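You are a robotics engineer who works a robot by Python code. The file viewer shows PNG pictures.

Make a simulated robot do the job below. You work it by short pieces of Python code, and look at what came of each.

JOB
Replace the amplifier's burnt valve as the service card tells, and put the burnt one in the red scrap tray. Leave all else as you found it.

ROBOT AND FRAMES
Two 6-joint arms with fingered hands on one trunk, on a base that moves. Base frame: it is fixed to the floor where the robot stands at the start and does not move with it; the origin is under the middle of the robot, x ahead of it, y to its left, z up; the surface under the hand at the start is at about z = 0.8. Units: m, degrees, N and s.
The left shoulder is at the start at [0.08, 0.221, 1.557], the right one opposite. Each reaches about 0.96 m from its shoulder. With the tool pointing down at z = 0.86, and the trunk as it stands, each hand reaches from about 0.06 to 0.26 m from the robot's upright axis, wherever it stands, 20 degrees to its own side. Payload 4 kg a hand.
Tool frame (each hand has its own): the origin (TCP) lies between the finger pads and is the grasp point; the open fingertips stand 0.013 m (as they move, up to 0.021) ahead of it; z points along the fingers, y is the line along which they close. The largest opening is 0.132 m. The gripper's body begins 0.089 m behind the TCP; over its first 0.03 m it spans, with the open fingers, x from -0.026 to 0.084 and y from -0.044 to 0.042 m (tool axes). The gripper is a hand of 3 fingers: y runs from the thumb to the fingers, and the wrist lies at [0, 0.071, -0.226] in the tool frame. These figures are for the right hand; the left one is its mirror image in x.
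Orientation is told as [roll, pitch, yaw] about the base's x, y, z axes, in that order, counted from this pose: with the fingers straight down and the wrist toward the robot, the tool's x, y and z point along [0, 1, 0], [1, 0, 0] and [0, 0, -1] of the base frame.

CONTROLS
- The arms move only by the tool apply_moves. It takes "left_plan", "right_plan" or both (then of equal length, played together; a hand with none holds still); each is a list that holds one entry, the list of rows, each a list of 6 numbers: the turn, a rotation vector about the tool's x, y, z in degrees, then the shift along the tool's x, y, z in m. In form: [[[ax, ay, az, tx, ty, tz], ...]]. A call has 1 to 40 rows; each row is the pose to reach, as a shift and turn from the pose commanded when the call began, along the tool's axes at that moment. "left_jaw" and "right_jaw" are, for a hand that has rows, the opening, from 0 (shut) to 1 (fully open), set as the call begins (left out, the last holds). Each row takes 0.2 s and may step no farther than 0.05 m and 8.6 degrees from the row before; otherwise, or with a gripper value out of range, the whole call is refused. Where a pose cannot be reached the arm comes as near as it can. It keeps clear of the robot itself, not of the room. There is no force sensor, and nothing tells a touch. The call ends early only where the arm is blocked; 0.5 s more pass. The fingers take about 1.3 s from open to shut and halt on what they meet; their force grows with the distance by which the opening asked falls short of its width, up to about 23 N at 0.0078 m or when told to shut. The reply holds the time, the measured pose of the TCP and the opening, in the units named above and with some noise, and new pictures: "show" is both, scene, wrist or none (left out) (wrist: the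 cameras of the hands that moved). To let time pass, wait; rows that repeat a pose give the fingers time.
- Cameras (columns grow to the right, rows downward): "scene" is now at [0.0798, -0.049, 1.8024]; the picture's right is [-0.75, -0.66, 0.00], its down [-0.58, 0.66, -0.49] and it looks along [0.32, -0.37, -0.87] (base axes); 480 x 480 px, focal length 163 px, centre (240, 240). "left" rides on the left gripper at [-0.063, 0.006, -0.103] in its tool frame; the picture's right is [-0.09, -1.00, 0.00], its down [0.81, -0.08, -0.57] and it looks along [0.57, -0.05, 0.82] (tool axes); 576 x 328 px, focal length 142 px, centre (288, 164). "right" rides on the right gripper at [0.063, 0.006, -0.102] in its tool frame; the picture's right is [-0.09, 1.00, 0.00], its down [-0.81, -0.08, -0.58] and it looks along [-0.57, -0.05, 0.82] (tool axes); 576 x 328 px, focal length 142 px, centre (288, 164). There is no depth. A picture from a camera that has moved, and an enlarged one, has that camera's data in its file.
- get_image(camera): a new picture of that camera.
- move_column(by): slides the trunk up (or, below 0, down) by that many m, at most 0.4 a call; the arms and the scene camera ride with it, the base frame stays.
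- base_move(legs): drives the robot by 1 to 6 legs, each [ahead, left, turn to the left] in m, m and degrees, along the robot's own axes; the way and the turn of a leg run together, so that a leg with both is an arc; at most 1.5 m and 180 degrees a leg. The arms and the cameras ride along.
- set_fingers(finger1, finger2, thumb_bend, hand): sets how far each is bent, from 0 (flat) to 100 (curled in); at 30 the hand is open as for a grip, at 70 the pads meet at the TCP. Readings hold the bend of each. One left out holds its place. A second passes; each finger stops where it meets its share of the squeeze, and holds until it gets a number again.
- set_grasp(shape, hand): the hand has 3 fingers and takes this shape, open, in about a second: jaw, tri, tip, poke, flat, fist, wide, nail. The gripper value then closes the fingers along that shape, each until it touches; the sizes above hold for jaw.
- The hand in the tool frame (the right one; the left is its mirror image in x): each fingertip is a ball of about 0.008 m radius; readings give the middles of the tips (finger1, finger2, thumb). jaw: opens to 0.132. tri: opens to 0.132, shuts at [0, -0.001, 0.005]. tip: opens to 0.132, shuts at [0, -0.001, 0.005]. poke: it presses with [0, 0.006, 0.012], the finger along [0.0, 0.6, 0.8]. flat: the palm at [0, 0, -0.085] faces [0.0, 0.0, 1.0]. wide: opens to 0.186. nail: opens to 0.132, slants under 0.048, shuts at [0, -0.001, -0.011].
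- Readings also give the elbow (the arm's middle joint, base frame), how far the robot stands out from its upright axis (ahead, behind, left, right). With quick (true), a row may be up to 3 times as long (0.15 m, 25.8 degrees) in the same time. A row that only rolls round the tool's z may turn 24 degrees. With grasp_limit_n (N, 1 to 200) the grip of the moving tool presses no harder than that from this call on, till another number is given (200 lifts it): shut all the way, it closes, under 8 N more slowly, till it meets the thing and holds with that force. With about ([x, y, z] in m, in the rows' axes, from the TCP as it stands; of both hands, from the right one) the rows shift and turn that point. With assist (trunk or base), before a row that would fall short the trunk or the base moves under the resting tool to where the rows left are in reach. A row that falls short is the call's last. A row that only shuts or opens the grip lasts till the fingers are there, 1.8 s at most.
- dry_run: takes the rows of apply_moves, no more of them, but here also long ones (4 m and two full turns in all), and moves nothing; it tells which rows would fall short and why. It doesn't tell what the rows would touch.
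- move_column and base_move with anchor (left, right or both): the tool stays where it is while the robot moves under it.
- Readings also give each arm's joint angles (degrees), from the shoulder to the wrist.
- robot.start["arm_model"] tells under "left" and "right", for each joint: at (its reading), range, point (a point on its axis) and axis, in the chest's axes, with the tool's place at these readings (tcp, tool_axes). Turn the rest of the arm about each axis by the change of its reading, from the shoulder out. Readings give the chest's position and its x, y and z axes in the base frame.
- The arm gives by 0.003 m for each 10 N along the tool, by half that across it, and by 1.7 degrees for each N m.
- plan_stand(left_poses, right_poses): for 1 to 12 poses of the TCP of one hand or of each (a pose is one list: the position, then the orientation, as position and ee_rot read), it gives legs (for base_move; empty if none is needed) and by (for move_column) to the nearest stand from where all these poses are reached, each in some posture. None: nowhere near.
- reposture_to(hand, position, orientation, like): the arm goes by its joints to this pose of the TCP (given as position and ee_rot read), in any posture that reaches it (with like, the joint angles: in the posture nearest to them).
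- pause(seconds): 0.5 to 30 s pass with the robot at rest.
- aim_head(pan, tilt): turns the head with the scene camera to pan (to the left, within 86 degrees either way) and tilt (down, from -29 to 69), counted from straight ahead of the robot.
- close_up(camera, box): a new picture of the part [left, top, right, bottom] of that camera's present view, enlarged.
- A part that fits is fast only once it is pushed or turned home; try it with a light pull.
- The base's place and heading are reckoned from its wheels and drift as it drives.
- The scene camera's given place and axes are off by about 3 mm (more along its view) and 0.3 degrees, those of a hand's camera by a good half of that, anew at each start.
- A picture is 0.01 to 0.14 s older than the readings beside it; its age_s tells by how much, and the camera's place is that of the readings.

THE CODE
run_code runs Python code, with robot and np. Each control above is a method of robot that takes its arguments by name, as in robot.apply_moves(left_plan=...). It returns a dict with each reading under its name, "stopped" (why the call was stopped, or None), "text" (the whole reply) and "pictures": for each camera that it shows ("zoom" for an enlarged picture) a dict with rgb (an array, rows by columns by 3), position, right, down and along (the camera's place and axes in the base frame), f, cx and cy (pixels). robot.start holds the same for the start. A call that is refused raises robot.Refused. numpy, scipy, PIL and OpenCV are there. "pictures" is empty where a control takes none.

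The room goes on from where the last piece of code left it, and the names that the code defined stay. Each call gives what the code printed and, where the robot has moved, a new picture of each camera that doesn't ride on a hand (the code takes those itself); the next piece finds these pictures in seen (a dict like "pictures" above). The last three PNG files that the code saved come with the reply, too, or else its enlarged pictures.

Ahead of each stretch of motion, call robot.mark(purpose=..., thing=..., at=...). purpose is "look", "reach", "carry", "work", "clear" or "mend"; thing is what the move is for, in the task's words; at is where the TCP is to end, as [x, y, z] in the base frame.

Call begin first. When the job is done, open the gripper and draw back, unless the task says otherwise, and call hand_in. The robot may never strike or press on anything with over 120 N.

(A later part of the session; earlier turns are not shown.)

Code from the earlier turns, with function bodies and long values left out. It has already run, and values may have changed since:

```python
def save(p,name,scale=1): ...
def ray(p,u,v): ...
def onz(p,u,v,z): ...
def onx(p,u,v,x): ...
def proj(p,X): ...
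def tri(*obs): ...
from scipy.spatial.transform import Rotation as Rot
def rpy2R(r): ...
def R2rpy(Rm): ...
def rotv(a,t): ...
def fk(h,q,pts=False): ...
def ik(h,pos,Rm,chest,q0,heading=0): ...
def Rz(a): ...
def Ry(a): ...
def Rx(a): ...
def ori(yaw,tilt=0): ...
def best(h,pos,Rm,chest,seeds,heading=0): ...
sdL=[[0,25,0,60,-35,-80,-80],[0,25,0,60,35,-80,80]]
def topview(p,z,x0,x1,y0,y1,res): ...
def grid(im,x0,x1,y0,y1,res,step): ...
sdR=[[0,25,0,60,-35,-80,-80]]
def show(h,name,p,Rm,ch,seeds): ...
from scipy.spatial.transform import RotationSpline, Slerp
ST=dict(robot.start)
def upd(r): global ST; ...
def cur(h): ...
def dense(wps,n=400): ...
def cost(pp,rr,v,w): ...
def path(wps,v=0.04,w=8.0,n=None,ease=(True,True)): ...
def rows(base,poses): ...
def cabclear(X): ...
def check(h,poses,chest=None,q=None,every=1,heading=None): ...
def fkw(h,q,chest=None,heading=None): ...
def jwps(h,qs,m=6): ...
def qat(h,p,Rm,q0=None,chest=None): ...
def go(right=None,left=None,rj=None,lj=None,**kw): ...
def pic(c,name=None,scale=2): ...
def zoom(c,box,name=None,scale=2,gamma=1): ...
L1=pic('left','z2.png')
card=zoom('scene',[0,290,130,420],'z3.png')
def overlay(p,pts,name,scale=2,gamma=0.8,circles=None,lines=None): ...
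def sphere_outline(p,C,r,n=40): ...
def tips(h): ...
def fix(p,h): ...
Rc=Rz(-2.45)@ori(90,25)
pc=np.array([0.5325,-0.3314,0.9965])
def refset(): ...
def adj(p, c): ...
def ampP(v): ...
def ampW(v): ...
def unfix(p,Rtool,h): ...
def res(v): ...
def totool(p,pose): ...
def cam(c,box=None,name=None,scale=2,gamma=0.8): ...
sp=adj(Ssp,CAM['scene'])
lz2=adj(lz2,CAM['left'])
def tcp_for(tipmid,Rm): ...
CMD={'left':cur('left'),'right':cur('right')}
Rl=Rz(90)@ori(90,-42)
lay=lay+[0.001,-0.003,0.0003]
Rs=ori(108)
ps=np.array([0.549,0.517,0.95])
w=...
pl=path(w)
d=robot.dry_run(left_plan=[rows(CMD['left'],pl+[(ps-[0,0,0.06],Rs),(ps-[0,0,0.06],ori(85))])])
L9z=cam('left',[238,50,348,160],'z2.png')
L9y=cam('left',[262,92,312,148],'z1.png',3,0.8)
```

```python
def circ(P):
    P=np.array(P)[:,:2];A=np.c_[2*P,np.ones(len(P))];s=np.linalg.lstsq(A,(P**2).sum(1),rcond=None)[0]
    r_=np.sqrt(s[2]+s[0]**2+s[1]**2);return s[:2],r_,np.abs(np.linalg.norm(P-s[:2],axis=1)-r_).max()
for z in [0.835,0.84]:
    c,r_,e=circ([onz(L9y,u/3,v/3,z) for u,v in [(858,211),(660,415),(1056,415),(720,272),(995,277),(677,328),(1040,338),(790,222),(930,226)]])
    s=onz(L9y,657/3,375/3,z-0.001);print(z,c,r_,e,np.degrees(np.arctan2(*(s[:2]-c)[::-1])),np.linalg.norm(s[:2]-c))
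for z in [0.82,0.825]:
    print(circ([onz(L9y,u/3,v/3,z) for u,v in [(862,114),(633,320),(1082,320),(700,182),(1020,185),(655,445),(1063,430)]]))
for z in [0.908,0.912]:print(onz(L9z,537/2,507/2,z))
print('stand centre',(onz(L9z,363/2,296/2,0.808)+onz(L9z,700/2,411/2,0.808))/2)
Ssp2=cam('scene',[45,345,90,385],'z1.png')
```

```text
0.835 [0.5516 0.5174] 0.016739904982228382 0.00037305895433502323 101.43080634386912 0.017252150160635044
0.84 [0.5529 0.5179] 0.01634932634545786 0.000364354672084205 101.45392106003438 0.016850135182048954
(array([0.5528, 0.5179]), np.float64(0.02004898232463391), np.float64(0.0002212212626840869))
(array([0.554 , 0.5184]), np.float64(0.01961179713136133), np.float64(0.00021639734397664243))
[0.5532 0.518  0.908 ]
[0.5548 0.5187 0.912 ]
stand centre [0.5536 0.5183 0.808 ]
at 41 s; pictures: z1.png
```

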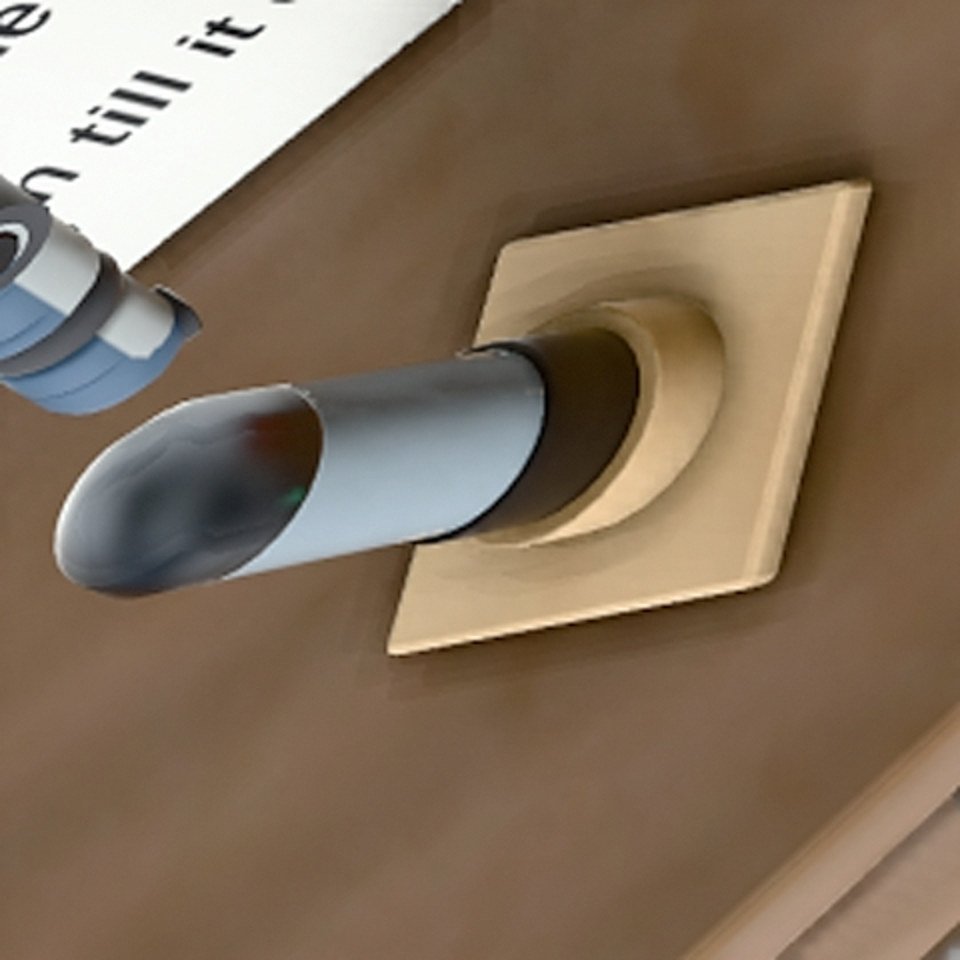

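```python
Rs=ori(152);off=cur('left')[0]-CMD['left'][0]
pg=np.array([0.5533,0.518,0.8865])-Rs@[0,0.0012,0]-off*0.8
pl=path([CMD['left'],(np.r_[pg[:2],0.925],ori(136)),(pg,Rs)],v=0.016)
check('left',pl,every=3)
robot.mark(purpose='reach',thing='new valve',at=pg.tolist())
r=go(left=pl)
L10=cam('left',[228,70,348,200],'z1.png');L10y=cam('left',[255,85,320,150],'z2.png',3)
Ssp3=cam('scene',[30,340,95,400],'z3.png')
```

```text
0 [0.55  0.517 0.949] [  39.   32.    0.   67.   40. -108.   82.] err 0.000 marg 7 wrist [0.5238 0.5825 1.1751] cab 0.091
3 [0.553 0.516 0.928] [ 40.  27.   0.  71.  40. -93.  99.] err 0.000 marg 22 wrist [0.5041 0.5668 1.1537] cab 0.120
6 [0.553 0.516 0.892] [ 39.  23.   0.  71.  37. -80. 109.] err 0.000 marg 35 wrist [0.4916 0.5507 1.1175] cab 0.154
7 [0.553 0.516 0.887] [ 39.  23.   0.  70.  37. -78. 110.] err 0.000 marg 37 wrist [0.4906 0.5489 1.1128] cab 0.159
t 42.6 stopped None base [-0.0014, -0.0002, -0.2] chest [0.0041, -0.0007, 1.4587]
  left [0.5527, 0.5171, 0.8847] [0.4, -0.1, 151.8] gap 0.0425 q [39.0, 23.4, 0.0, 69.9, 37.4, -78.4, 110.1]
  right [0.4392, -0.7011, 1.0259] [-25.1, 0.1, 75.2] gap 0.014 q [53.9, 18.3, 0.0, 97.8, -17.9, -73.3, -121.2]
   left off mm [-0.4  1.3 -2.4] deg [-0.31  0.28 -0.2 ]
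at 43 s; pictures: scene, z1.png, z2.png, z3.png
```

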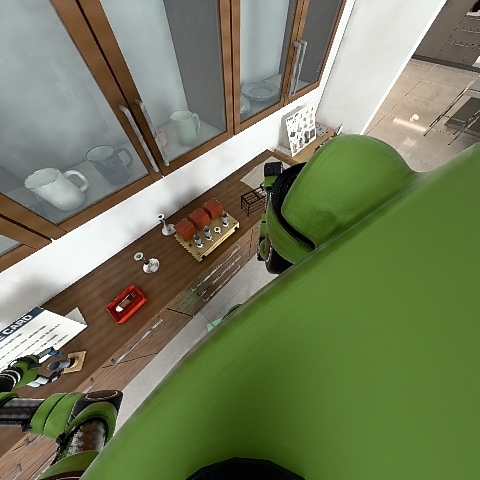

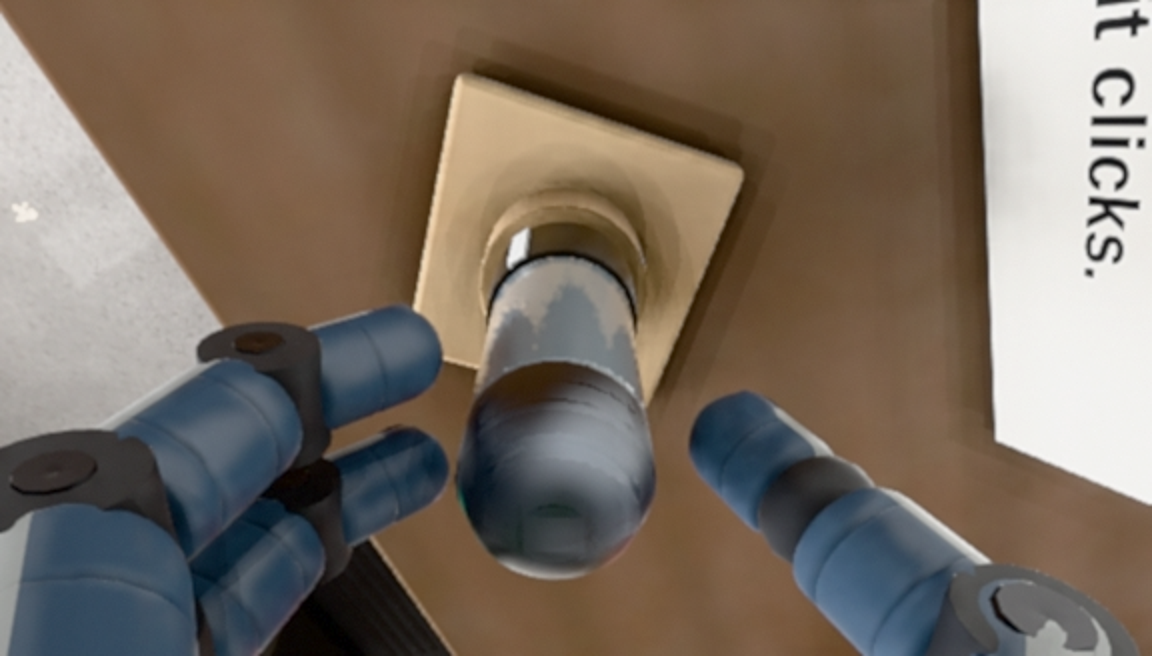

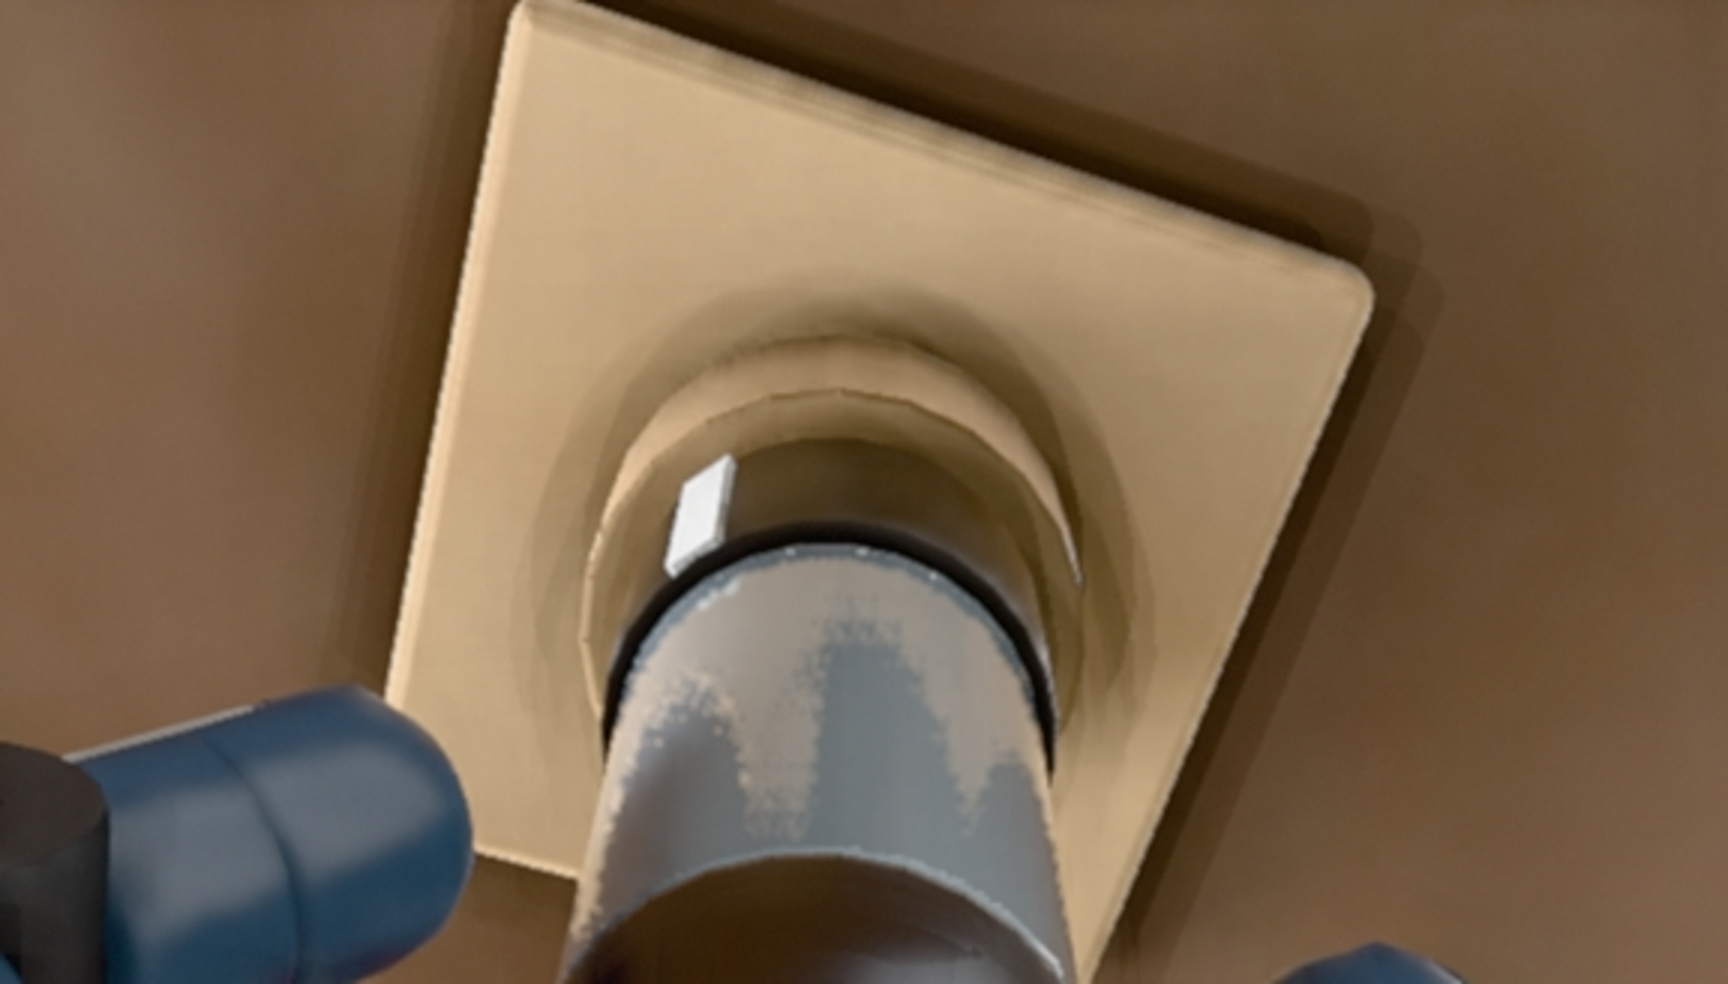

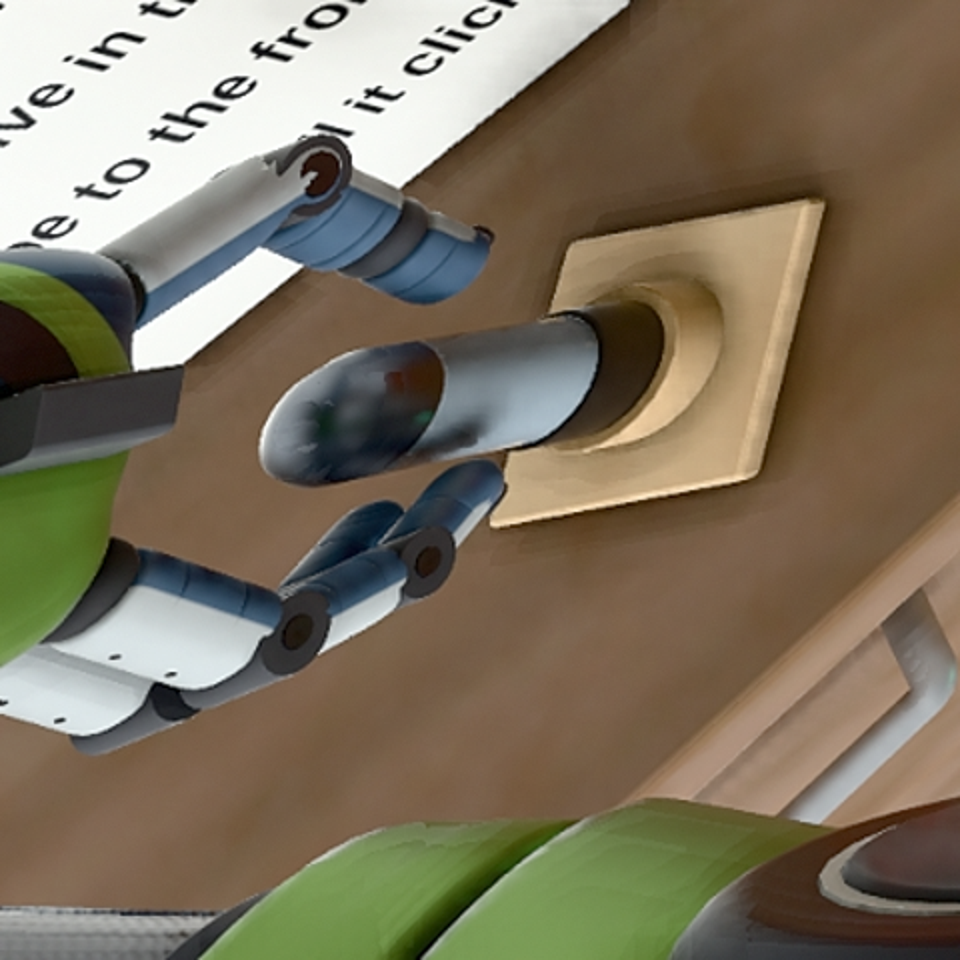

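```python
print('corners',tri((L9z,600/2,157/2),(L10,746/2,168/2)),tri((L9z,363/2,296/2),(L10,460/2,74/2)))
print('stripe top',tri((L9y,657/3,375/3),(L10y,697/3,556/3)))
bt=[(835,520),(606,720),(1055,720),(635,620),(1020,610),(740,543),(930,540)]
for z in [0.835,0.84,0.845]:
    c,r_,e=circ([onz(L10y,u/3,v/3,z) for u,v in bt]);s=onz(L10y,697/3,556/3,z-0.001)
    print(z,c,r_,e,np.degrees(np.arctan2(*(s[:2]-c)[::-1])),'tool',cur('left')[1].T@(np.r_[c,z]-cur('left')[0]))
for z in [0.82,0.825]:
    print(circ([onz(L10y,u/3,v/3,z) for u,v in [(838,389),(583,630),(1082,630),(640,470),(1010,470),(600,720),(1065,725)]]))
print(tips('left'))
```

```text
corners (array([0.6032, 0.5234, 0.8075]), [0.0011, 0.0011]) (array([0.5506, 0.5669, 0.8099]), [0.0011, 0.0011])
stripe top (array([0.5518, 0.5349, 0.8441]), [0.0008, 0.0008])
0.835 [0.5539 0.5156] 0.017023194254456246 0.00037940201649076105 101.57943501546106 tool [ 0.0004 -0.0018  0.0497]
0.84 [0.5548 0.5176] 0.016462371884392667 0.0003669027678302392 101.60925175150645 tool [-0.0018 -0.0017  0.0447]
0.845 [0.5558 0.5196] 0.015901549514326048 0.0003544035191543511 101.64120300916449 tool [-0.0039 -0.0016  0.0397]
(array([0.5544, 0.5173]), np.float64(0.020133934161812507), np.float64(0.0002974695440715498))
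(array([0.5552, 0.5191]), np.float64(0.019530290139017463), np.float64(0.0002885509834642114))
[array([0.5328, 0.5416, 0.8802]), array([0.5215, 0.5201, 0.8796]), array([0.58  , 0.5023, 0.8807])]
at 43 s; pictures: none, as the robot has not moved
```

```python
def ring(c,r_,Rm=np.eye(3),n=48): return [np.array(c)+Rm@[r_*np.cos(t),r_*np.sin(t),0] for t in np.linspace(0,2*np.pi,n)]
z=cam('left',[240,105,340,185])
overlay(z,tips('left'),'z1.png',3,lines=[sphere_outline(z,t,0.008) for t in tips('left')]+[ring([0.5548,0.5176,0.84],0.0164),ring([0.5548,0.5176,0.88],0.015),ring([0.5548,0.5176,0.891],0.0153),ring([0.5548,0.5176,0.912],0.005)])
print(ST['left_fingertips'])
```

```text
[[-0.0122, 0.0291, 0.0045], [0.0121, 0.0289, 0.0052], [0.0001, -0.0311, 0.0039]]
at 43 s; pictures: z1.png
```

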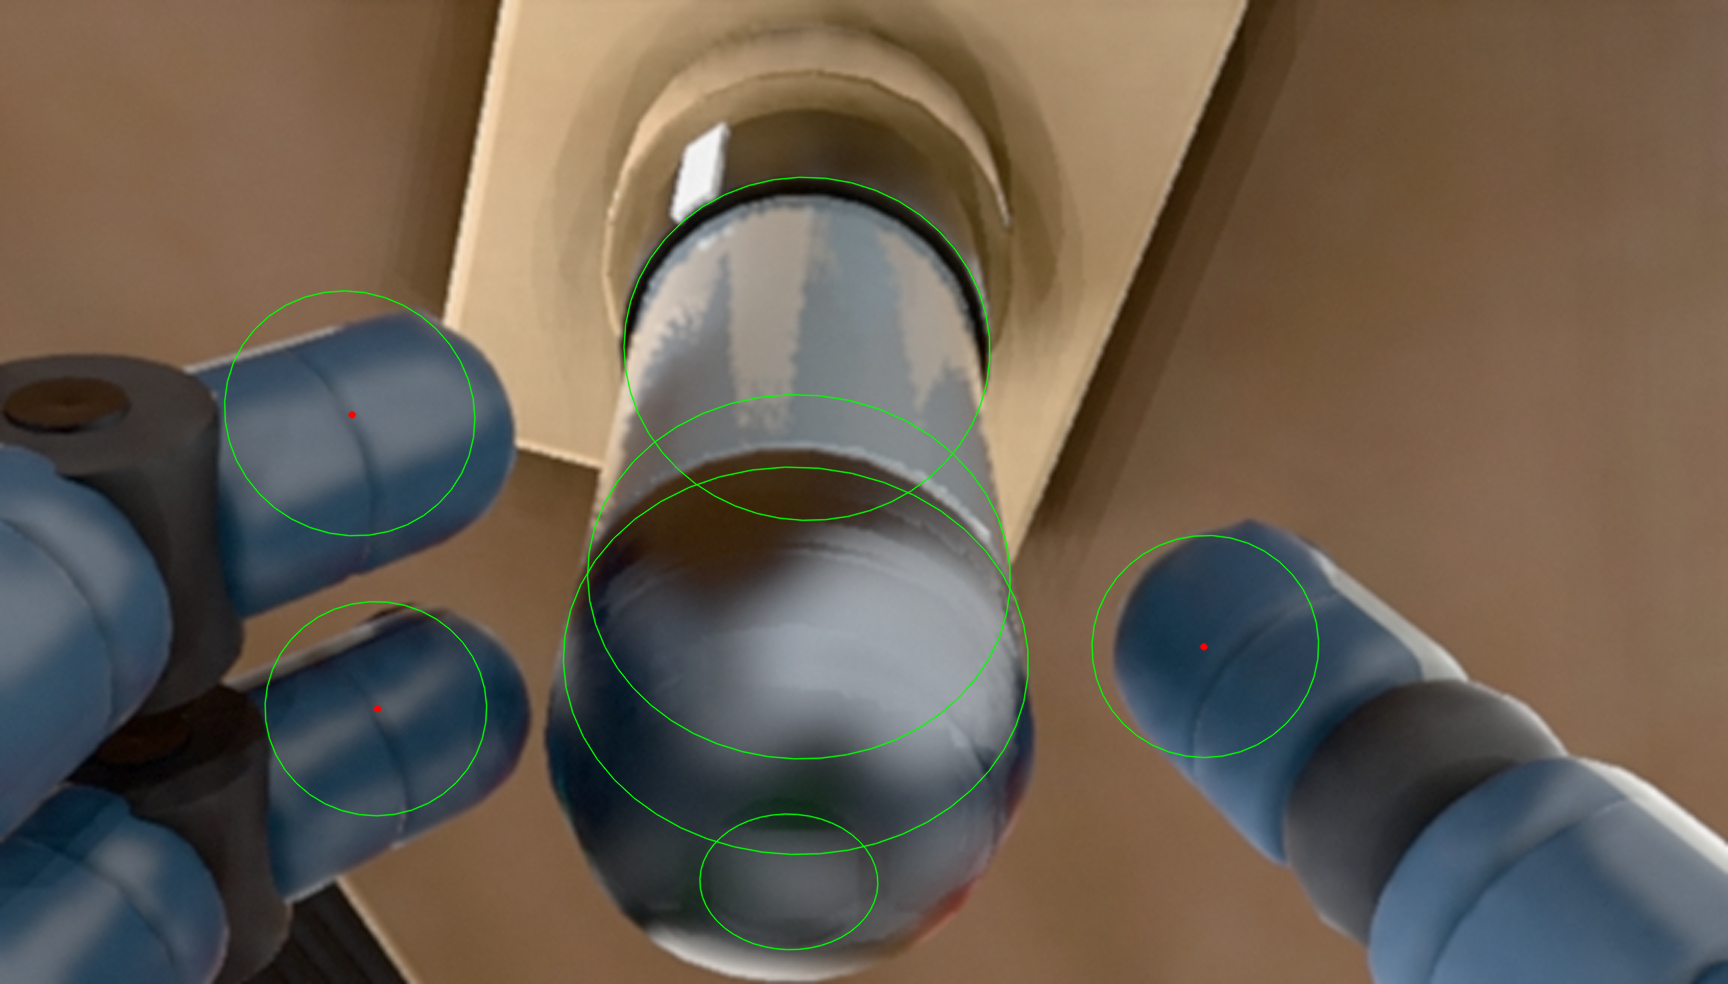

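```python
robot.mark(purpose='reach',thing='new valve',at=pg.tolist())
r=go(left=[CMD['left']],lj=0.0)
VB=[240,92,340,190]
L11=cam('left',VB,'z1.png',2);PickPose=cur('left');print(ST['left_fingertips'])
if 0.02<ST['left_finger_gap']<0.033:
    robot.mark(purpose='carry',thing='new valve',at=(pg+[0,0,0.04]).tolist())
    r=go(left=[(pg+[0,0,h],Rs) for h in [0.003,0.008,0.015,0.024,0.034,0.04]])
    L12=cam('left',VB,'z2.png',2)
    Ssp4=cam('scene',[25,340,95,400],'z3.png')
for i in range(4):
    p=pic('left');print(p['position'],p['along'])
```

```text
t 44.0 stopped None base [-0.0014, -0.0002, -0.2] chest [0.0041, -0.0007, 1.4587]
  left [0.5544, 0.5172, 0.8847] [0.3, -0.1, 151.7] gap 0.0234 q [39.0, 23.5, 0.0, 69.7, 37.4, -78.3, 110.0]
  right [0.4393, -0.701, 1.0259] [-25.1, 0.1, 75.2] gap 0.014 q [53.9, 18.3, 0.0, 97.8, -17.9, -73.3, -121.2]
   left off mm [ 1.3  1.4 -2.4] deg [-0.22  0.23 -0.3 ]
[[-0.0121, 0.0222, 0.0048], [0.0114, 0.0171, 0.0049], [0.0004, -0.0171, 0.003]]
t 45.9 stopped None base [-0.0014, -0.0002, -0.2] chest [0.0042, -0.0007, 1.4587]
  left [0.5535, 0.518, 0.9241] [0.4, -0.2, 151.8] gap 0.0228 q [39.0, 23.5, 0.0, 76.4, 36.8, -83.6, 114.0]
  right [0.4393, -0.701, 1.0259] [-25.1, 0.1, 75.2] gap 0.014 q [53.9, 18.3, 0.0, 97.8, -17.9, -73.3, -121.2]
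   left off mm [ 0.4  2.2 -3. ] deg [-0.26  0.36 -0.2 ]
[0.5788 0.5762 1.0257] [-0.2273 -0.5321 -0.8156]
[0.5788 0.5762 1.0257] [-0.2273 -0.5321 -0.8156]
[0.5788 0.5762 1.0257] [-0.2273 -0.5321 -0.8156]
[0.5788 0.5762 1.0257] [-0.2273 -0.5321 -0.8156]
at 46 s; pictures: scene, z1.png, z2.png, z3.png
```

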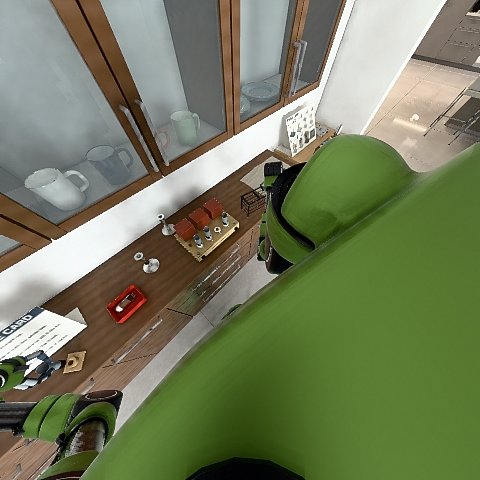

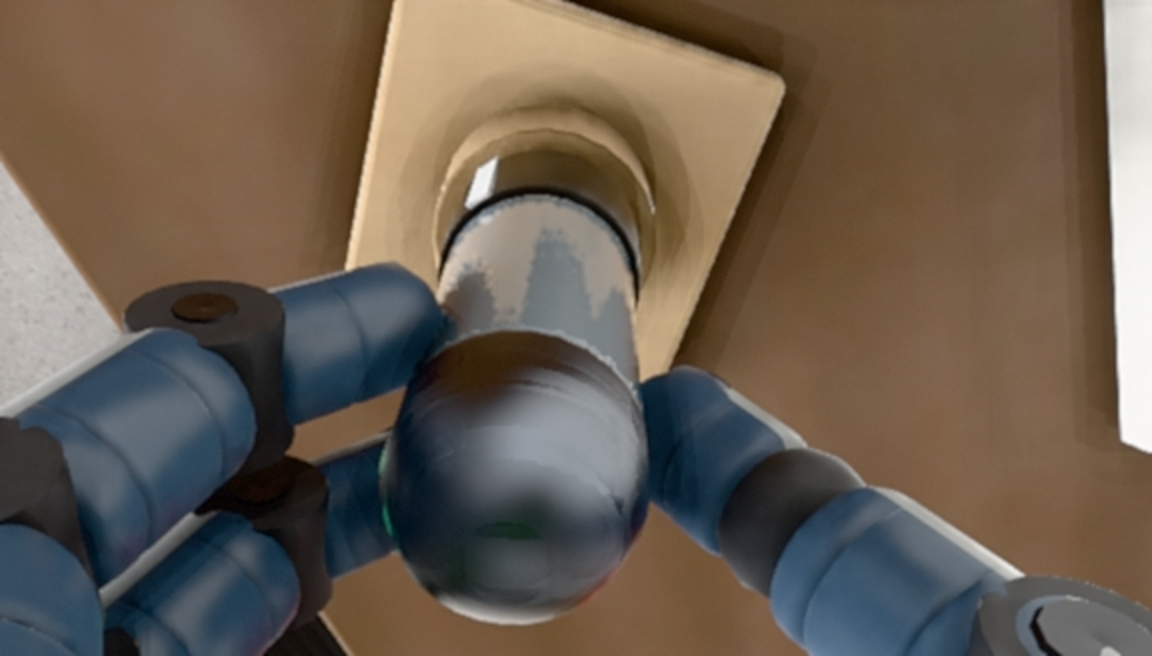

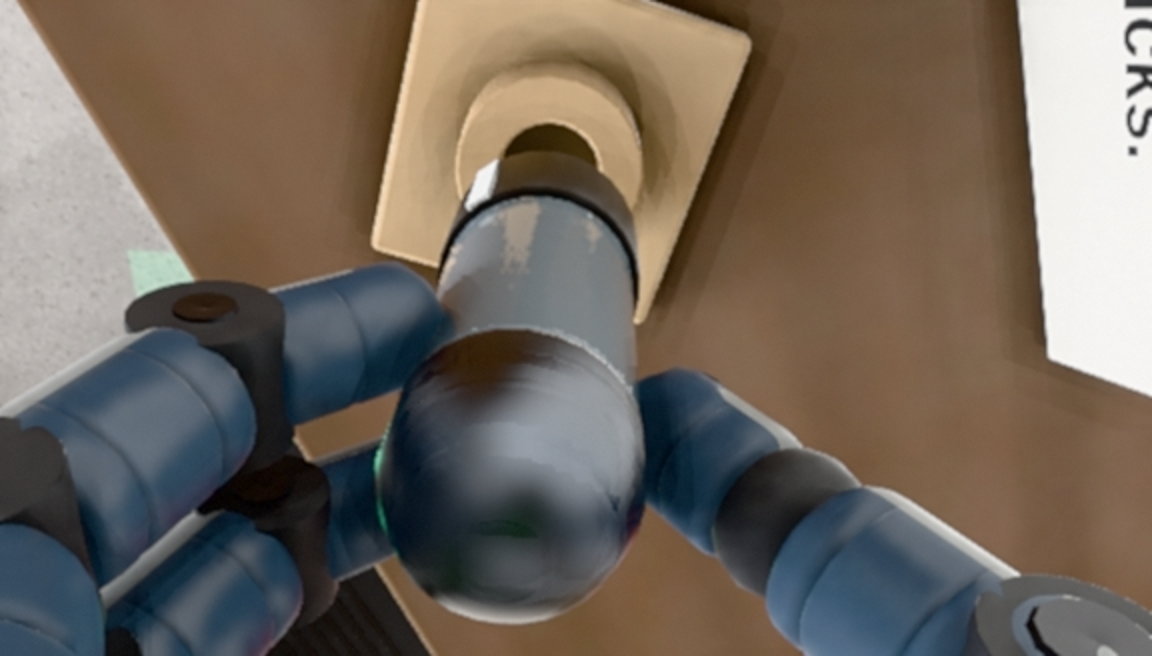

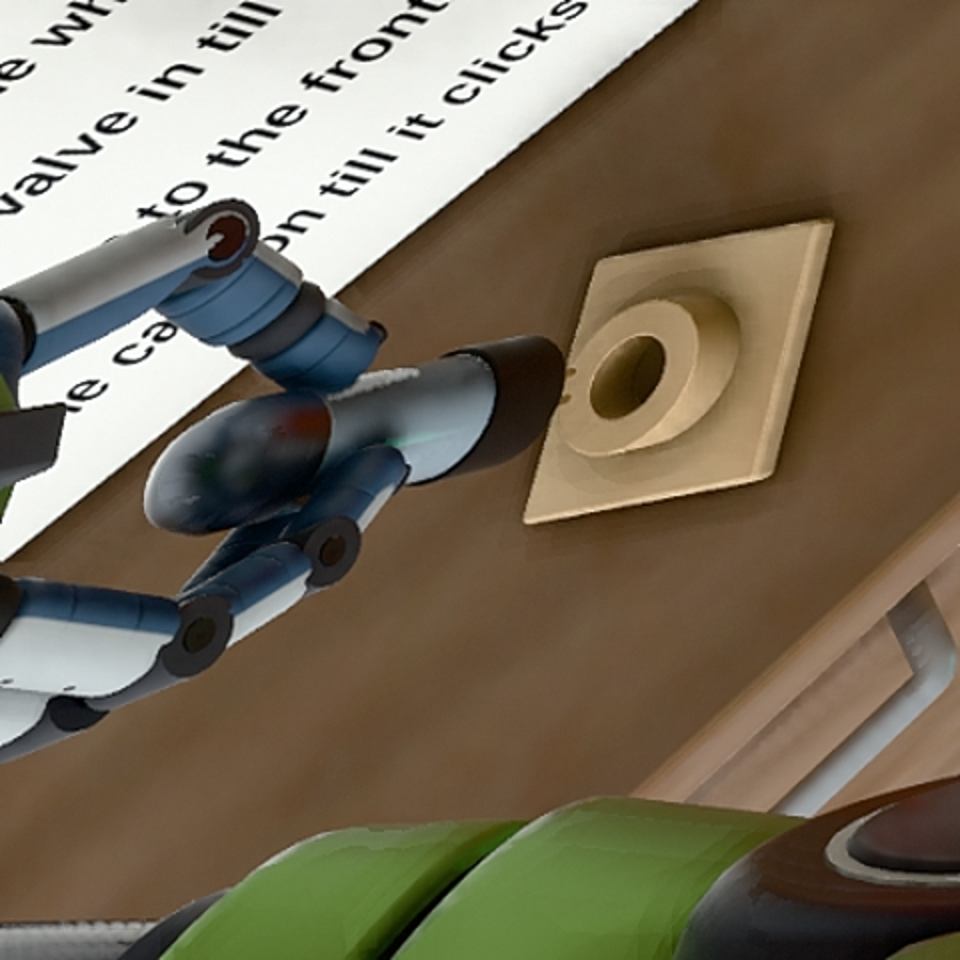

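```python
Rr=cam('right',None,'z1.png')
print(proj(Rr,[0.5306,-0.3658,0.874]),proj(Rr,[0.5306,-0.3658,0.93]))
C1=np.array(ST['chest position'])
for b in [(0,-0.19,0),(0,-0.22,0),(0,-0.19,0.1),(0,-0.22,0.1),(0,-0.19,0.125)]:
    ch=C1+b;print(b)
    show('right','park',CMD['right'][0],CMD['right'][1],ch,sdR)
    show('right','cageup',pc+[0,0,0.125],Rc,ch,sdR)
    for zz in [0.93,0.98]:show('left','ins',[0.5306,-0.3658,zz],ori(-131.7),ch,sdL[:1])
```

```text
[552.0575  35.8854] [601.8602  57.3619]
(0, -0.19, 0)
   park 25 [  35.   -1.    0.  122.  -30.  -85. -108.] elbow [ 0.1086 -0.4316  1.0838] wrist [ 0.3647 -0.6087  1.2303]
   cageup -5 [ -23.   14.    0.  122.  -56. -120.  -91.] elbow [ 0.1979 -0.3612  1.1051] wrist [ 0.4402 -0.2567  1.3259]
   ins 20 [-48.  38.   0.  53. -40. -95. -86.] elbow [ 0.2543 -0.1642  1.1877] wrist [ 0.4835 -0.4187  1.1556]
   ins 14 [ -48.   38.    0.   62.  -40. -101.  -91.] elbow [ 0.2536 -0.1634  1.1867] wrist [ 0.4835 -0.4187  1.2056]
(0, -0.22, 0)
   park 23 [  30.   -3.    0.  124.  -32.  -87. -105.] elbow [ 0.0965 -0.4516  1.0826] wrist [ 0.3647 -0.6087  1.2303]
   cageup -6 [ -27.   16.    0.  120.  -57. -121.  -89.] elbow [ 0.2028 -0.3788  1.1088] wrist [ 0.4402 -0.2567  1.3259]
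   ins 19 [-46.  33.   0.  61. -40. -96. -90.] elbow [ 0.2447 -0.1712  1.1671] wrist [ 0.4835 -0.4186  1.1556]
   ins 13 [ -46.   34.    0.   69.  -41. -102.  -95.] elbow [ 0.246  -0.1725  1.1685] wrist [ 0.4835 -0.4186  1.2056]
(0, -0.19, 0.1)
   park 38 [ 35.  -5.   0. 109. -32. -70. -99.] elbow [ 0.0844 -0.415   1.1821] wrist [ 0.3647 -0.6087  1.2303]
   cageup 6 [ -23.    6.    0.  114.  -50. -109.  -77.] elbow [ 0.1498 -0.3818  1.1901] wrist [ 0.4402 -0.2567  1.3259]
   ins -106 [-48.  53.   0.   6. -42. -70. -65.] elbow [ 0.282  -0.1952  1.3351] wrist [ 0.48   -0.4145  1.1587]
   ins 28 [-48.  40.   0.  40. -40. -87. -79.] elbow [ 0.2619 -0.1728  1.2992] wrist [ 0.4835 -0.4187  1.2056]
(0, -0.22, 0.1)
   park 35 [ 30.  -7.   0. 112. -34. -73. -95.] elbow [ 0.0707 -0.4365  1.1822] wrist [ 0.3646 -0.6087  1.2303]
   cageup 3 [ -27.    8.    0.  111.  -51. -112.  -74.] elbow [ 0.158  -0.4018  1.1927] wrist [ 0.4402 -0.2567  1.3259]
   ins 32 [-46.  39.   0.  34. -40. -80. -76.] elbow [ 0.2642 -0.1917  1.2926] wrist [ 0.4835 -0.4186  1.1556]
   ins 26 [-46.  35.   0.  50. -40. -89. -84.] elbow [ 0.2491 -0.1758  1.2723] wrist [ 0.4835 -0.4186  1.2056]
(0, -0.19, 0.125)
   park 42 [ 35.  -5.   0. 105. -33. -67. -97.] elbow [ 0.0823 -0.4135  1.2071] wrist [ 0.3647 -0.6087  1.2303]
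   cageup 8 [ -23.    4.    0.  111.  -49. -107.  -74.] elbow [ 0.1416 -0.3854  1.2133] wrist [ 0.4402 -0.2567  1.3259]
   ins -123 [-48.  49.   0.  11. -42. -71. -66.] elbow [ 0.2633 -0.1737  1.3259] wrist [ 0.4686 -0.4004  1.1683]
   ins 27 [-48.  44.   0.  29. -40. -81. -74.] elbow [ 0.2714 -0.1834  1.3401] wrist [ 0.4835 -0.4186  1.2056]
at 46 s; pictures: z1.png
```

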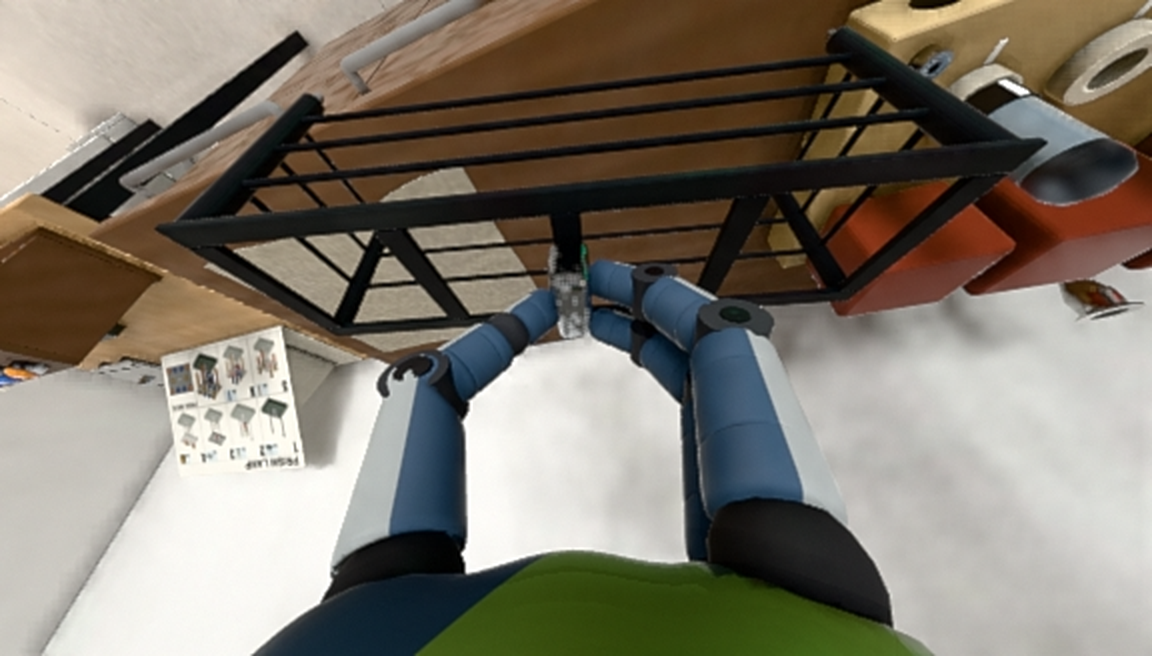

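```python
Ri=ori(-131.7)
gA=(np.array([0.47,0.07,0.985]),ori(-125,12))
q0=np.array(ST['left_joint angles'])
qA=qat('left',*gA,[-20,10,0,100,-40,-90,-100]);print(qA)
qm=[[34,17,0,88,26,-84,80],[12,6,0,101,-8,-84,-10]]
w=jwps('left',[q0]+qm+[qA],m=8);w[0]=CMD['left'];w[-1]=gA
pl=path(w,w=8.3);print(len(pl))
check('left',pl,every=3)
print('pins',[np.round(p+Rm@[0,0,0.08],3) for p,Rm in pl[::3]])
print('cam',[np.round(p+Rm@[-0.085,0,-0.095],3) for p,Rm in pl[::3]])
d=robot.dry_run(left_plan=[rows(CMD['left'],pl[:40])]);print(d['text'].split('\n')[0])
```

```text
[ -34.1799    0.5926    0.      114.6691  -47.509   -99.8122 -102.2558]
37
0 [0.555 0.519 0.928] [ 39.  23.   0.  78.  36. -84. 111.] err 0.000 marg 31 wrist [0.4905 0.5446 1.1544] cab 0.129
3 [0.564 0.531 0.94 ] [ 36.  19.   0.  84.  30. -84.  93.] err 0.000 marg 31 wrist [0.4861 0.5131 1.1628] cab 0.126
6 [0.58  0.531 0.955] [ 33.  16.   0.  89.  24. -84.  73.] err 0.000 marg 31 wrist [0.4847 0.4775 1.1647] cab 0.125
9 [0.6   0.514 0.967] [ 29.  13.   0.  93.  17. -84.  53.] err 0.000 marg 31 wrist [0.4853 0.4407 1.1611] cab 0.126
12 [0.62  0.481 0.977] [ 25.  11.   0.  95.   9. -84.  34.] err 0.000 marg 31 wrist [0.4863 0.4027 1.1565] cab 0.127
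15 [0.636 0.433 0.984] [ 20.   8.   0.  98.   2. -84.  15.] err 0.000 marg 31 wrist [0.4872 0.3631 1.1533] cab 0.128
18 [0.647 0.376 0.988] [ 14.   7.   0. 100.  -5. -84.  -3.] err 0.000 marg 31 wrist [0.4873 0.3214 1.1538] cab 0.127
21 [0.648 0.312 0.991] [  8.   5.   0. 103. -12. -84. -21.] err 0.000 marg 31 wrist [0.4853 0.2762 1.1586] cab 0.124
24 [0.633 0.245 0.986] [  1.   4.   0. 105. -20. -86. -38.] err 0.000 marg 29 wrist [0.4792 0.2246 1.1646] cab 0.123
27 [0.602 0.182 0.978] [ -7.   3.   0. 108. -27. -89. -56.] err 0.000 marg 26 wrist [0.4664 0.168  1.1716] cab 0.128
30 [0.558 0.129 0.973] [-17.   2.   0. 110. -35. -93. -73.] err 0.000 marg 22 wrist [0.4443 0.1083 1.1799] cab 0.141
33 [0.504 0.089 0.977] [-27.   1.   0. 113. -43. -97. -91.] err 0.000 marg 18 wrist [0.4104 0.0476 1.19  ] cab 0.165
36 [0.47  0.07  0.985] [ -34.    1.    0.  115.  -48. -100. -102.] err 0.000 marg 15 wrist [0.3834 0.012  1.1972] cab 0.186
pins [array([0.556, 0.522, 0.848]), array([0.575, 0.555, 0.865]), array([0.603, 0.57 , 0.889]), array([0.636, 0.56 , 0.913]), array([0.67 , 0.524, 0.933]), array([0.698, 0.467, 0.945]), array([0.715, 0.396, 0.951]), array([0.717, 0.316, 0.951]), array([0.696, 0.235, 0.939]), array([0.654, 0.165, 0.92 ]), array([0.595, 0.112, 0.905]), array([0.528, 0.08 , 0.901]), array([0.487, 0.07 , 0.907])]
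cam [array([0.596, 0.588, 1.027]), array([0.612, 0.556, 1.056]), array([0.625, 0.507, 1.072]), array([0.631, 0.447, 1.071]), array([0.626, 0.383, 1.059]), array([0.61 , 0.322, 1.041]), array([0.585, 0.27 , 1.023]), array([0.554, 0.228, 1.009]), array([0.517, 0.194, 1.   ]), array([0.477, 0.169, 1.001]), array([0.438, 0.149, 1.014]), array([0.402, 0.131, 1.041]), array([0.382, 0.119, 1.063])]
left hand would fall short: row 23, 24, 25, 26, 27, 28, 29, 30, 31, 32, 33, 34, 35, 36, 37 (row 23: joint 6 at its end (1 is at the shoulder); short by 0.01 m and 145.0 degrees; another posture of the arm reaches the last pose; with assist the robot looks for a place from which the rows are in reach)
at 46 s; pictures: scene
```

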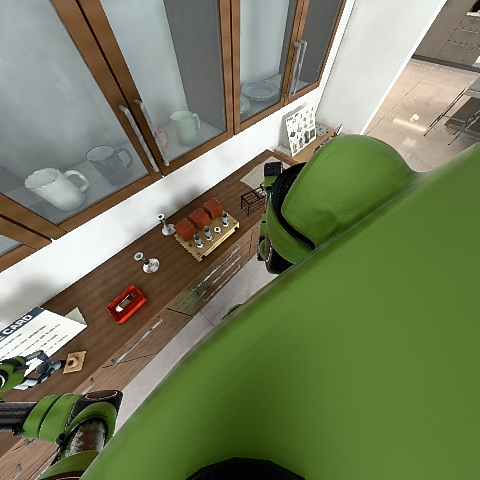

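```python
def rows(base,poses):
    p0,Rb=base;out=[];prev=np.zeros(3)
    for p,Rm in poses:
        v=np.degrees(Rot.from_matrix(Rb.T@Rm).as_rotvec());a=np.linalg.norm(v)
        if a>1e-6:
            v2=v/a*(a-360)
            if np.linalg.norm(v2-prev)<np.linalg.norm(v-prev): v=v2
        prev=v;out.append([float(x) for x in np.r_[v,Rb.T@(np.array(p)-p0)]])
    return out
gA=(np.array([0.47,0.07,0.98]),ori(-125,12))
w=[CMD['left'],([0.545,0.49,0.955],ori(110,9)),([0.535,0.40,0.962],ori(52,28)),([0.525,0.30,0.962],ori(0,34)),([0.505,0.19,0.966],ori(-60,30)),gA]
pl=path(w,w=8.3);print(len(pl))
check('left',pl,every=3)
print('pins',[np.round(p+Rm@[0,0,0.08],3) for p,Rm in pl[::4]])
print('cam',[np.round(p+Rm@[-0.085,0,-0.095],3) for p,Rm in pl[::4]])
rw=np.array(rows(CMD['left'],pl));print(np.linalg.norm(np.diff(rw[:,:3],axis=0),axis=1).max())
d=robot.dry_run(left_plan=[rows(CMD['left'],pl[:40])]);print(d['text'].split('\n')[0])
```

```text
37
0 [0.552 0.515 0.93 ] [ 39.  23.   0.  77.  38. -85. 111.] err 0.000 marg 30 wrist [0.4892 0.5507 1.1553] cab 0.129
3 [0.548 0.503 0.948] [ 40.  23.   0.  79.  43. -98.  93.] err 0.000 marg 17 wrist [0.4845 0.5567 1.1693] cab 0.124
6 [0.544 0.482 0.957] [  39.   23.    0.   82.   44. -110.   73.] err 0.000 marg 5 wrist [0.484  0.5469 1.1761] cab 0.120
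9 [0.54  0.449 0.96 ] [  36.   18.    0.   89.   40. -117.   53.] err 0.000 marg -2 wrist [0.4774 0.5082 1.1804] cab 0.122
12 [0.536 0.407 0.962] [  32.   13.    0.   96.   33. -122.   31.] err 0.000 marg -7 wrist [0.4691 0.4636 1.1818] cab 0.128
15 [0.532 0.364 0.962] [  25.    9.    0.  103.   19. -123.   11.] err 0.000 marg -8 wrist [0.4693 0.399  1.1874] cab 0.123
18 [0.527 0.316 0.962] [  16.    4.    0.  109.    4. -121.   -7.] err 0.000 marg -6 wrist [0.4623 0.3246 1.1893] cab 0.126
21 [0.521 0.27  0.962] [   5.    1.    0.  112.  -12. -118.  -23.] err 0.000 marg -3 wrist [0.4549 0.2527 1.1888] cab 0.131
24 [0.513 0.226 0.964] [  -6.   -1.    0.  114.  -26. -115.  -38.] err 0.000 marg 0 wrist [0.4416 0.1825 1.1853] cab 0.142
27 [0.503 0.182 0.966] [ -16.   -2.    0.  115.  -38. -110.  -53.] err 0.000 marg 5 wrist [0.4207 0.1211 1.1794] cab 0.162
30 [0.492 0.139 0.97 ] [ -23.   -2.    0.  115.  -44. -106.  -72.] err 0.000 marg 9 wrist [0.4076 0.0783 1.1827] cab 0.171
33 [0.479 0.096 0.976] [ -30.   -1.    0.  114.  -47. -102.  -91.] err 0.000 marg 13 wrist [0.3928 0.0366 1.1882] cab 0.181
36 [0.47 0.07 0.98] [ -34.    0.    0.  114.  -47.  -99. -102.] err 0.000 marg 16 wrist [0.3834 0.012  1.1922] cab 0.188
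pins [array([0.553, 0.515, 0.85 ]), array([0.557, 0.497, 0.873]), array([0.564, 0.464, 0.883]), array([0.572, 0.408, 0.891]), array([0.572, 0.349, 0.894]), array([0.567, 0.285, 0.895]), array([0.554, 0.226, 0.896]), array([0.536, 0.166, 0.896]), array([0.508, 0.107, 0.898]), array([0.487, 0.07 , 0.902])]
cam [array([0.596, 0.587, 1.026]), array([0.609, 0.536, 1.056]), array([0.596, 0.453, 1.074]), array([0.556, 0.359, 1.078]), array([0.511, 0.269, 1.061]), array([0.461, 0.202, 1.035]), array([0.416, 0.162, 1.017]), array([0.384, 0.144, 1.016]), array([0.376, 0.133, 1.038]), array([0.382, 0.119, 1.058])]
9.682311123012228
left hand would fall short: row 10, 11, 12, 13, 14, 15, 16, 17, 18, 19, 20, 21, 22, 23, 24, 25, 26, 27, 28, 29, 30, 31, 32, 33, 34, 35, 36, 37 (row 10: joint 5 at its end (1 is at the shoulder); short by 0.009 m and 6.0 degrees; another posture of the arm reaches the last pose; with assist the robot looks for a place from which the rows are in reach)
at 46 s; pictures: scene
```

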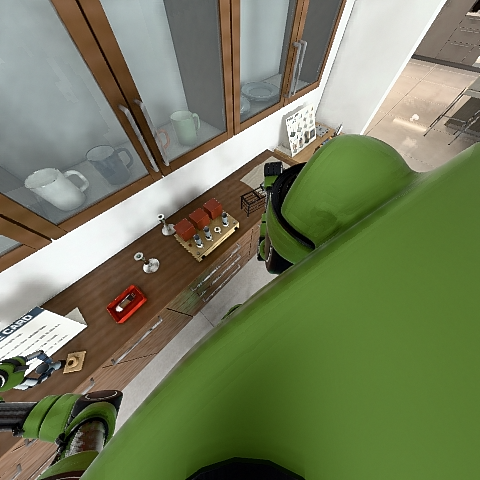

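```python
qs=[q0,[36,13,0,92,32,-97,68],[17,-5,0,112,2,-104,2],[-12,-6,0,114,-28,-100,-50],[-26,-4,0,115,-40,-97,-72]]
w=jwps('left',qs,m=6);w[0]=CMD['left'];gA=w[-1]
pl=path(w,w=7.7);print(len(pl),gA[0],R2rpy(gA[1]))
check('left',pl,every=3)
print('pins',[np.round(p+Rm@[0,0,0.08],3) for p,Rm in pl[::4]])
print('cam',[np.round(p+Rm@[-0.085,0,-0.095],3) for p,Rm in pl[::4]])
rw=np.array(rows(CMD['left'],pl));print(np.linalg.norm(np.diff(rw[:,:3],axis=0),axis=1).max())
d=robot.dry_run(left_plan=[rows(CMD['left'],pl[:40])]);print(d['text'].split('\n')[0])
```

```text
35 [0.4966 0.099  0.9622] [ 26.5319  -6.3055 -99.0688]
0 [0.551 0.516 0.928] [ 39.  23.   0.  78.  36. -85. 111.] err 0.000 marg 30 wrist [0.4885 0.5467 1.1536] cab 0.131
3 [0.541 0.511 0.93 ] [ 38.  19.   0.  84.  36. -91.  92.] err 0.000 marg 24 wrist [0.4735 0.5264 1.156 ] cab 0.140
6 [0.537 0.497 0.933] [ 36.  14.   0.  90.  33. -96.  73.] err 0.000 marg 19 wrist [0.4586 0.4969 1.156 ] cab 0.152
9 [0.533 0.468 0.934] [ 34.   9.   0.  97.  28. -99.  53.] err 0.000 marg 16 wrist [0.4418 0.4579 1.1522] cab 0.166
12 [0.52  0.427 0.932] [  29.    2.    0.  104.   20. -102.   35.] err 0.000 marg 13 wrist [0.4244 0.4076 1.1472] cab 0.182
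15 [0.509 0.383 0.932] [  23.   -3.    0.  109.   11. -103.   18.] err 0.000 marg 12 wrist [0.4109 0.3589 1.1455] cab 0.193
18 [0.509 0.342 0.935] [  17.   -5.    0.  112.    2. -104.    1.] err 0.000 marg 11 wrist [0.4092 0.317  1.1473] cab 0.193
21 [0.517 0.295 0.937] [   9.   -5.    0.  113.   -7. -103.  -14.] err 0.000 marg 12 wrist [0.4159 0.273  1.1491] cab 0.185
24 [0.518 0.244 0.937] [   1.   -6.    0.  113.  -16. -102.  -29.] err 0.000 marg 13 wrist [0.4178 0.2228 1.1501] cab 0.182
27 [0.512 0.194 0.938] [  -8.   -6.    0.  114.  -24. -101.  -44.] err 0.000 marg 14 wrist [0.4129 0.1709 1.1516] cab 0.184
30 [0.502 0.146 0.944] [-17.  -6.   0. 114. -33. -99. -58.] err 0.000 marg 16 wrist [0.4022 0.1192 1.1571] cab 0.189
33 [0.497 0.104 0.96 ] [-25.  -4.   0. 115. -39. -97. -70.] err 0.000 marg 18 wrist [0.3912 0.0729 1.1689] cab 0.192
34 [0.497 0.099 0.962] [-26.  -4.   0. 115. -40. -97. -72.] err 0.000 marg 18 wrist [0.3895 0.0673 1.1706] cab 0.192
pins [array([0.552, 0.518, 0.848]), array([0.549, 0.525, 0.853]), array([0.563, 0.506, 0.864]), array([0.561, 0.454, 0.868]), array([0.557, 0.39 , 0.873]), array([0.57 , 0.32 , 0.878]), array([0.57 , 0.239, 0.876]), array([0.552, 0.165, 0.873]), array([0.534, 0.1  , 0.885])]
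cam [array([0.594, 0.586, 1.025]), array([0.595, 0.531, 1.042]), array([0.582, 0.452, 1.05 ]), array([0.542, 0.354, 1.035]), array([0.492, 0.273, 1.014]), array([0.456, 0.218, 0.999]), array([0.423, 0.175, 0.986]), array([0.392, 0.149, 0.983]), array([0.38 , 0.129, 1.001])]
8.105114761147856
every row is in reach
at 46 s; pictures: scene
```

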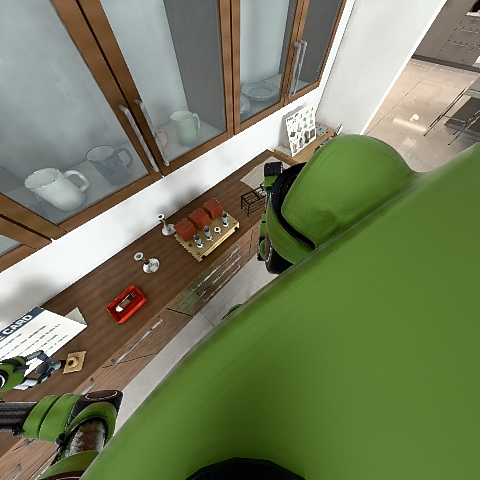

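```python
robot.mark(purpose='carry',thing='new valve',at=gA[0].tolist())
r=go(left=pl)
L13=cam('left',VB,'z1.png',2)
if not r['stopped']:
    robot.mark(purpose='carry',thing='new valve',at=(gA[0]+[0,-0.19,0]).tolist())
    r=upd(robot.base_move(legs=[[0,-0.19,0]],anchor='right'));print(r['text'][:300])
    CMD={'left':cur('left'),'right':cur('right')}
    Rr2=cam('right',None,'z2.png')
    Sn=cam('scene');uv=proj(Sn,[0.55,-0.33,0.88]);print(uv)
    Sd=cam('scene',[uv[0]-45,uv[1]-45,uv[0]+45,uv[1]+45],'z3.png')
```

```text
t 53.4 stopped None base [-0.0014, -0.0002, -0.2] chest [0.0028, -0.0032, 1.4586]
  left [0.498, 0.1011, 0.9623] [26.6, -6.6, -98.9] gap 0.0227 q [-25.8, -4.3, 0.0, 115.5, -39.8, -96.7, -71.9]
  right [0.4394, -0.7013, 1.024] [-25.1, 0.1, 75.2] gap 0.0139 q [53.8, 18.3, 0.0, 97.8, -18.0, -73.3, -121.2]
   left off mm [1.4 2.1 0.1] deg [-0.3  -0.02  0.18]
t 57.9 stopped None base [0.0002, -0.1878, -0.2] chest [0.0017, -0.1864, 1.4588]
  left [0.497, -0.0865, 0.9623] [26.7, -6.6, -99.0] gap 0.0221 q [-25.9, -4.3, 0.0, 115.5, -39.8, -96.7, -71.9]
  right [0.4373, -0.6976, 1.0258] [-25.1, 0.1, 75.1] gap 0.0139 q [34.8, -0.8, 0.0, 122.5, -29.7, -85.2, -107.9]
time: 57.9
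left_position: [0.497, -0.0865, 0.9623]
left_ee_rot: [26.7, -6.6, -99.0]
left_finger_gap: 0.0221
left_shape: jaw
left_bend: [62.0, 65.0, 64.0]
left_fingertips: [[-0.0123, 0.0215, 0.0036], [0.0118, 0.0157, 0.0043], [0.0001, -0.0175, 0.0041]]
left_joint angles: [-25.9, -4.3, 0.0, 115.5, -39
[185.8828 252.2677]
at 58 s; pictures: scene, z1.png, z2.png, z3.png
```

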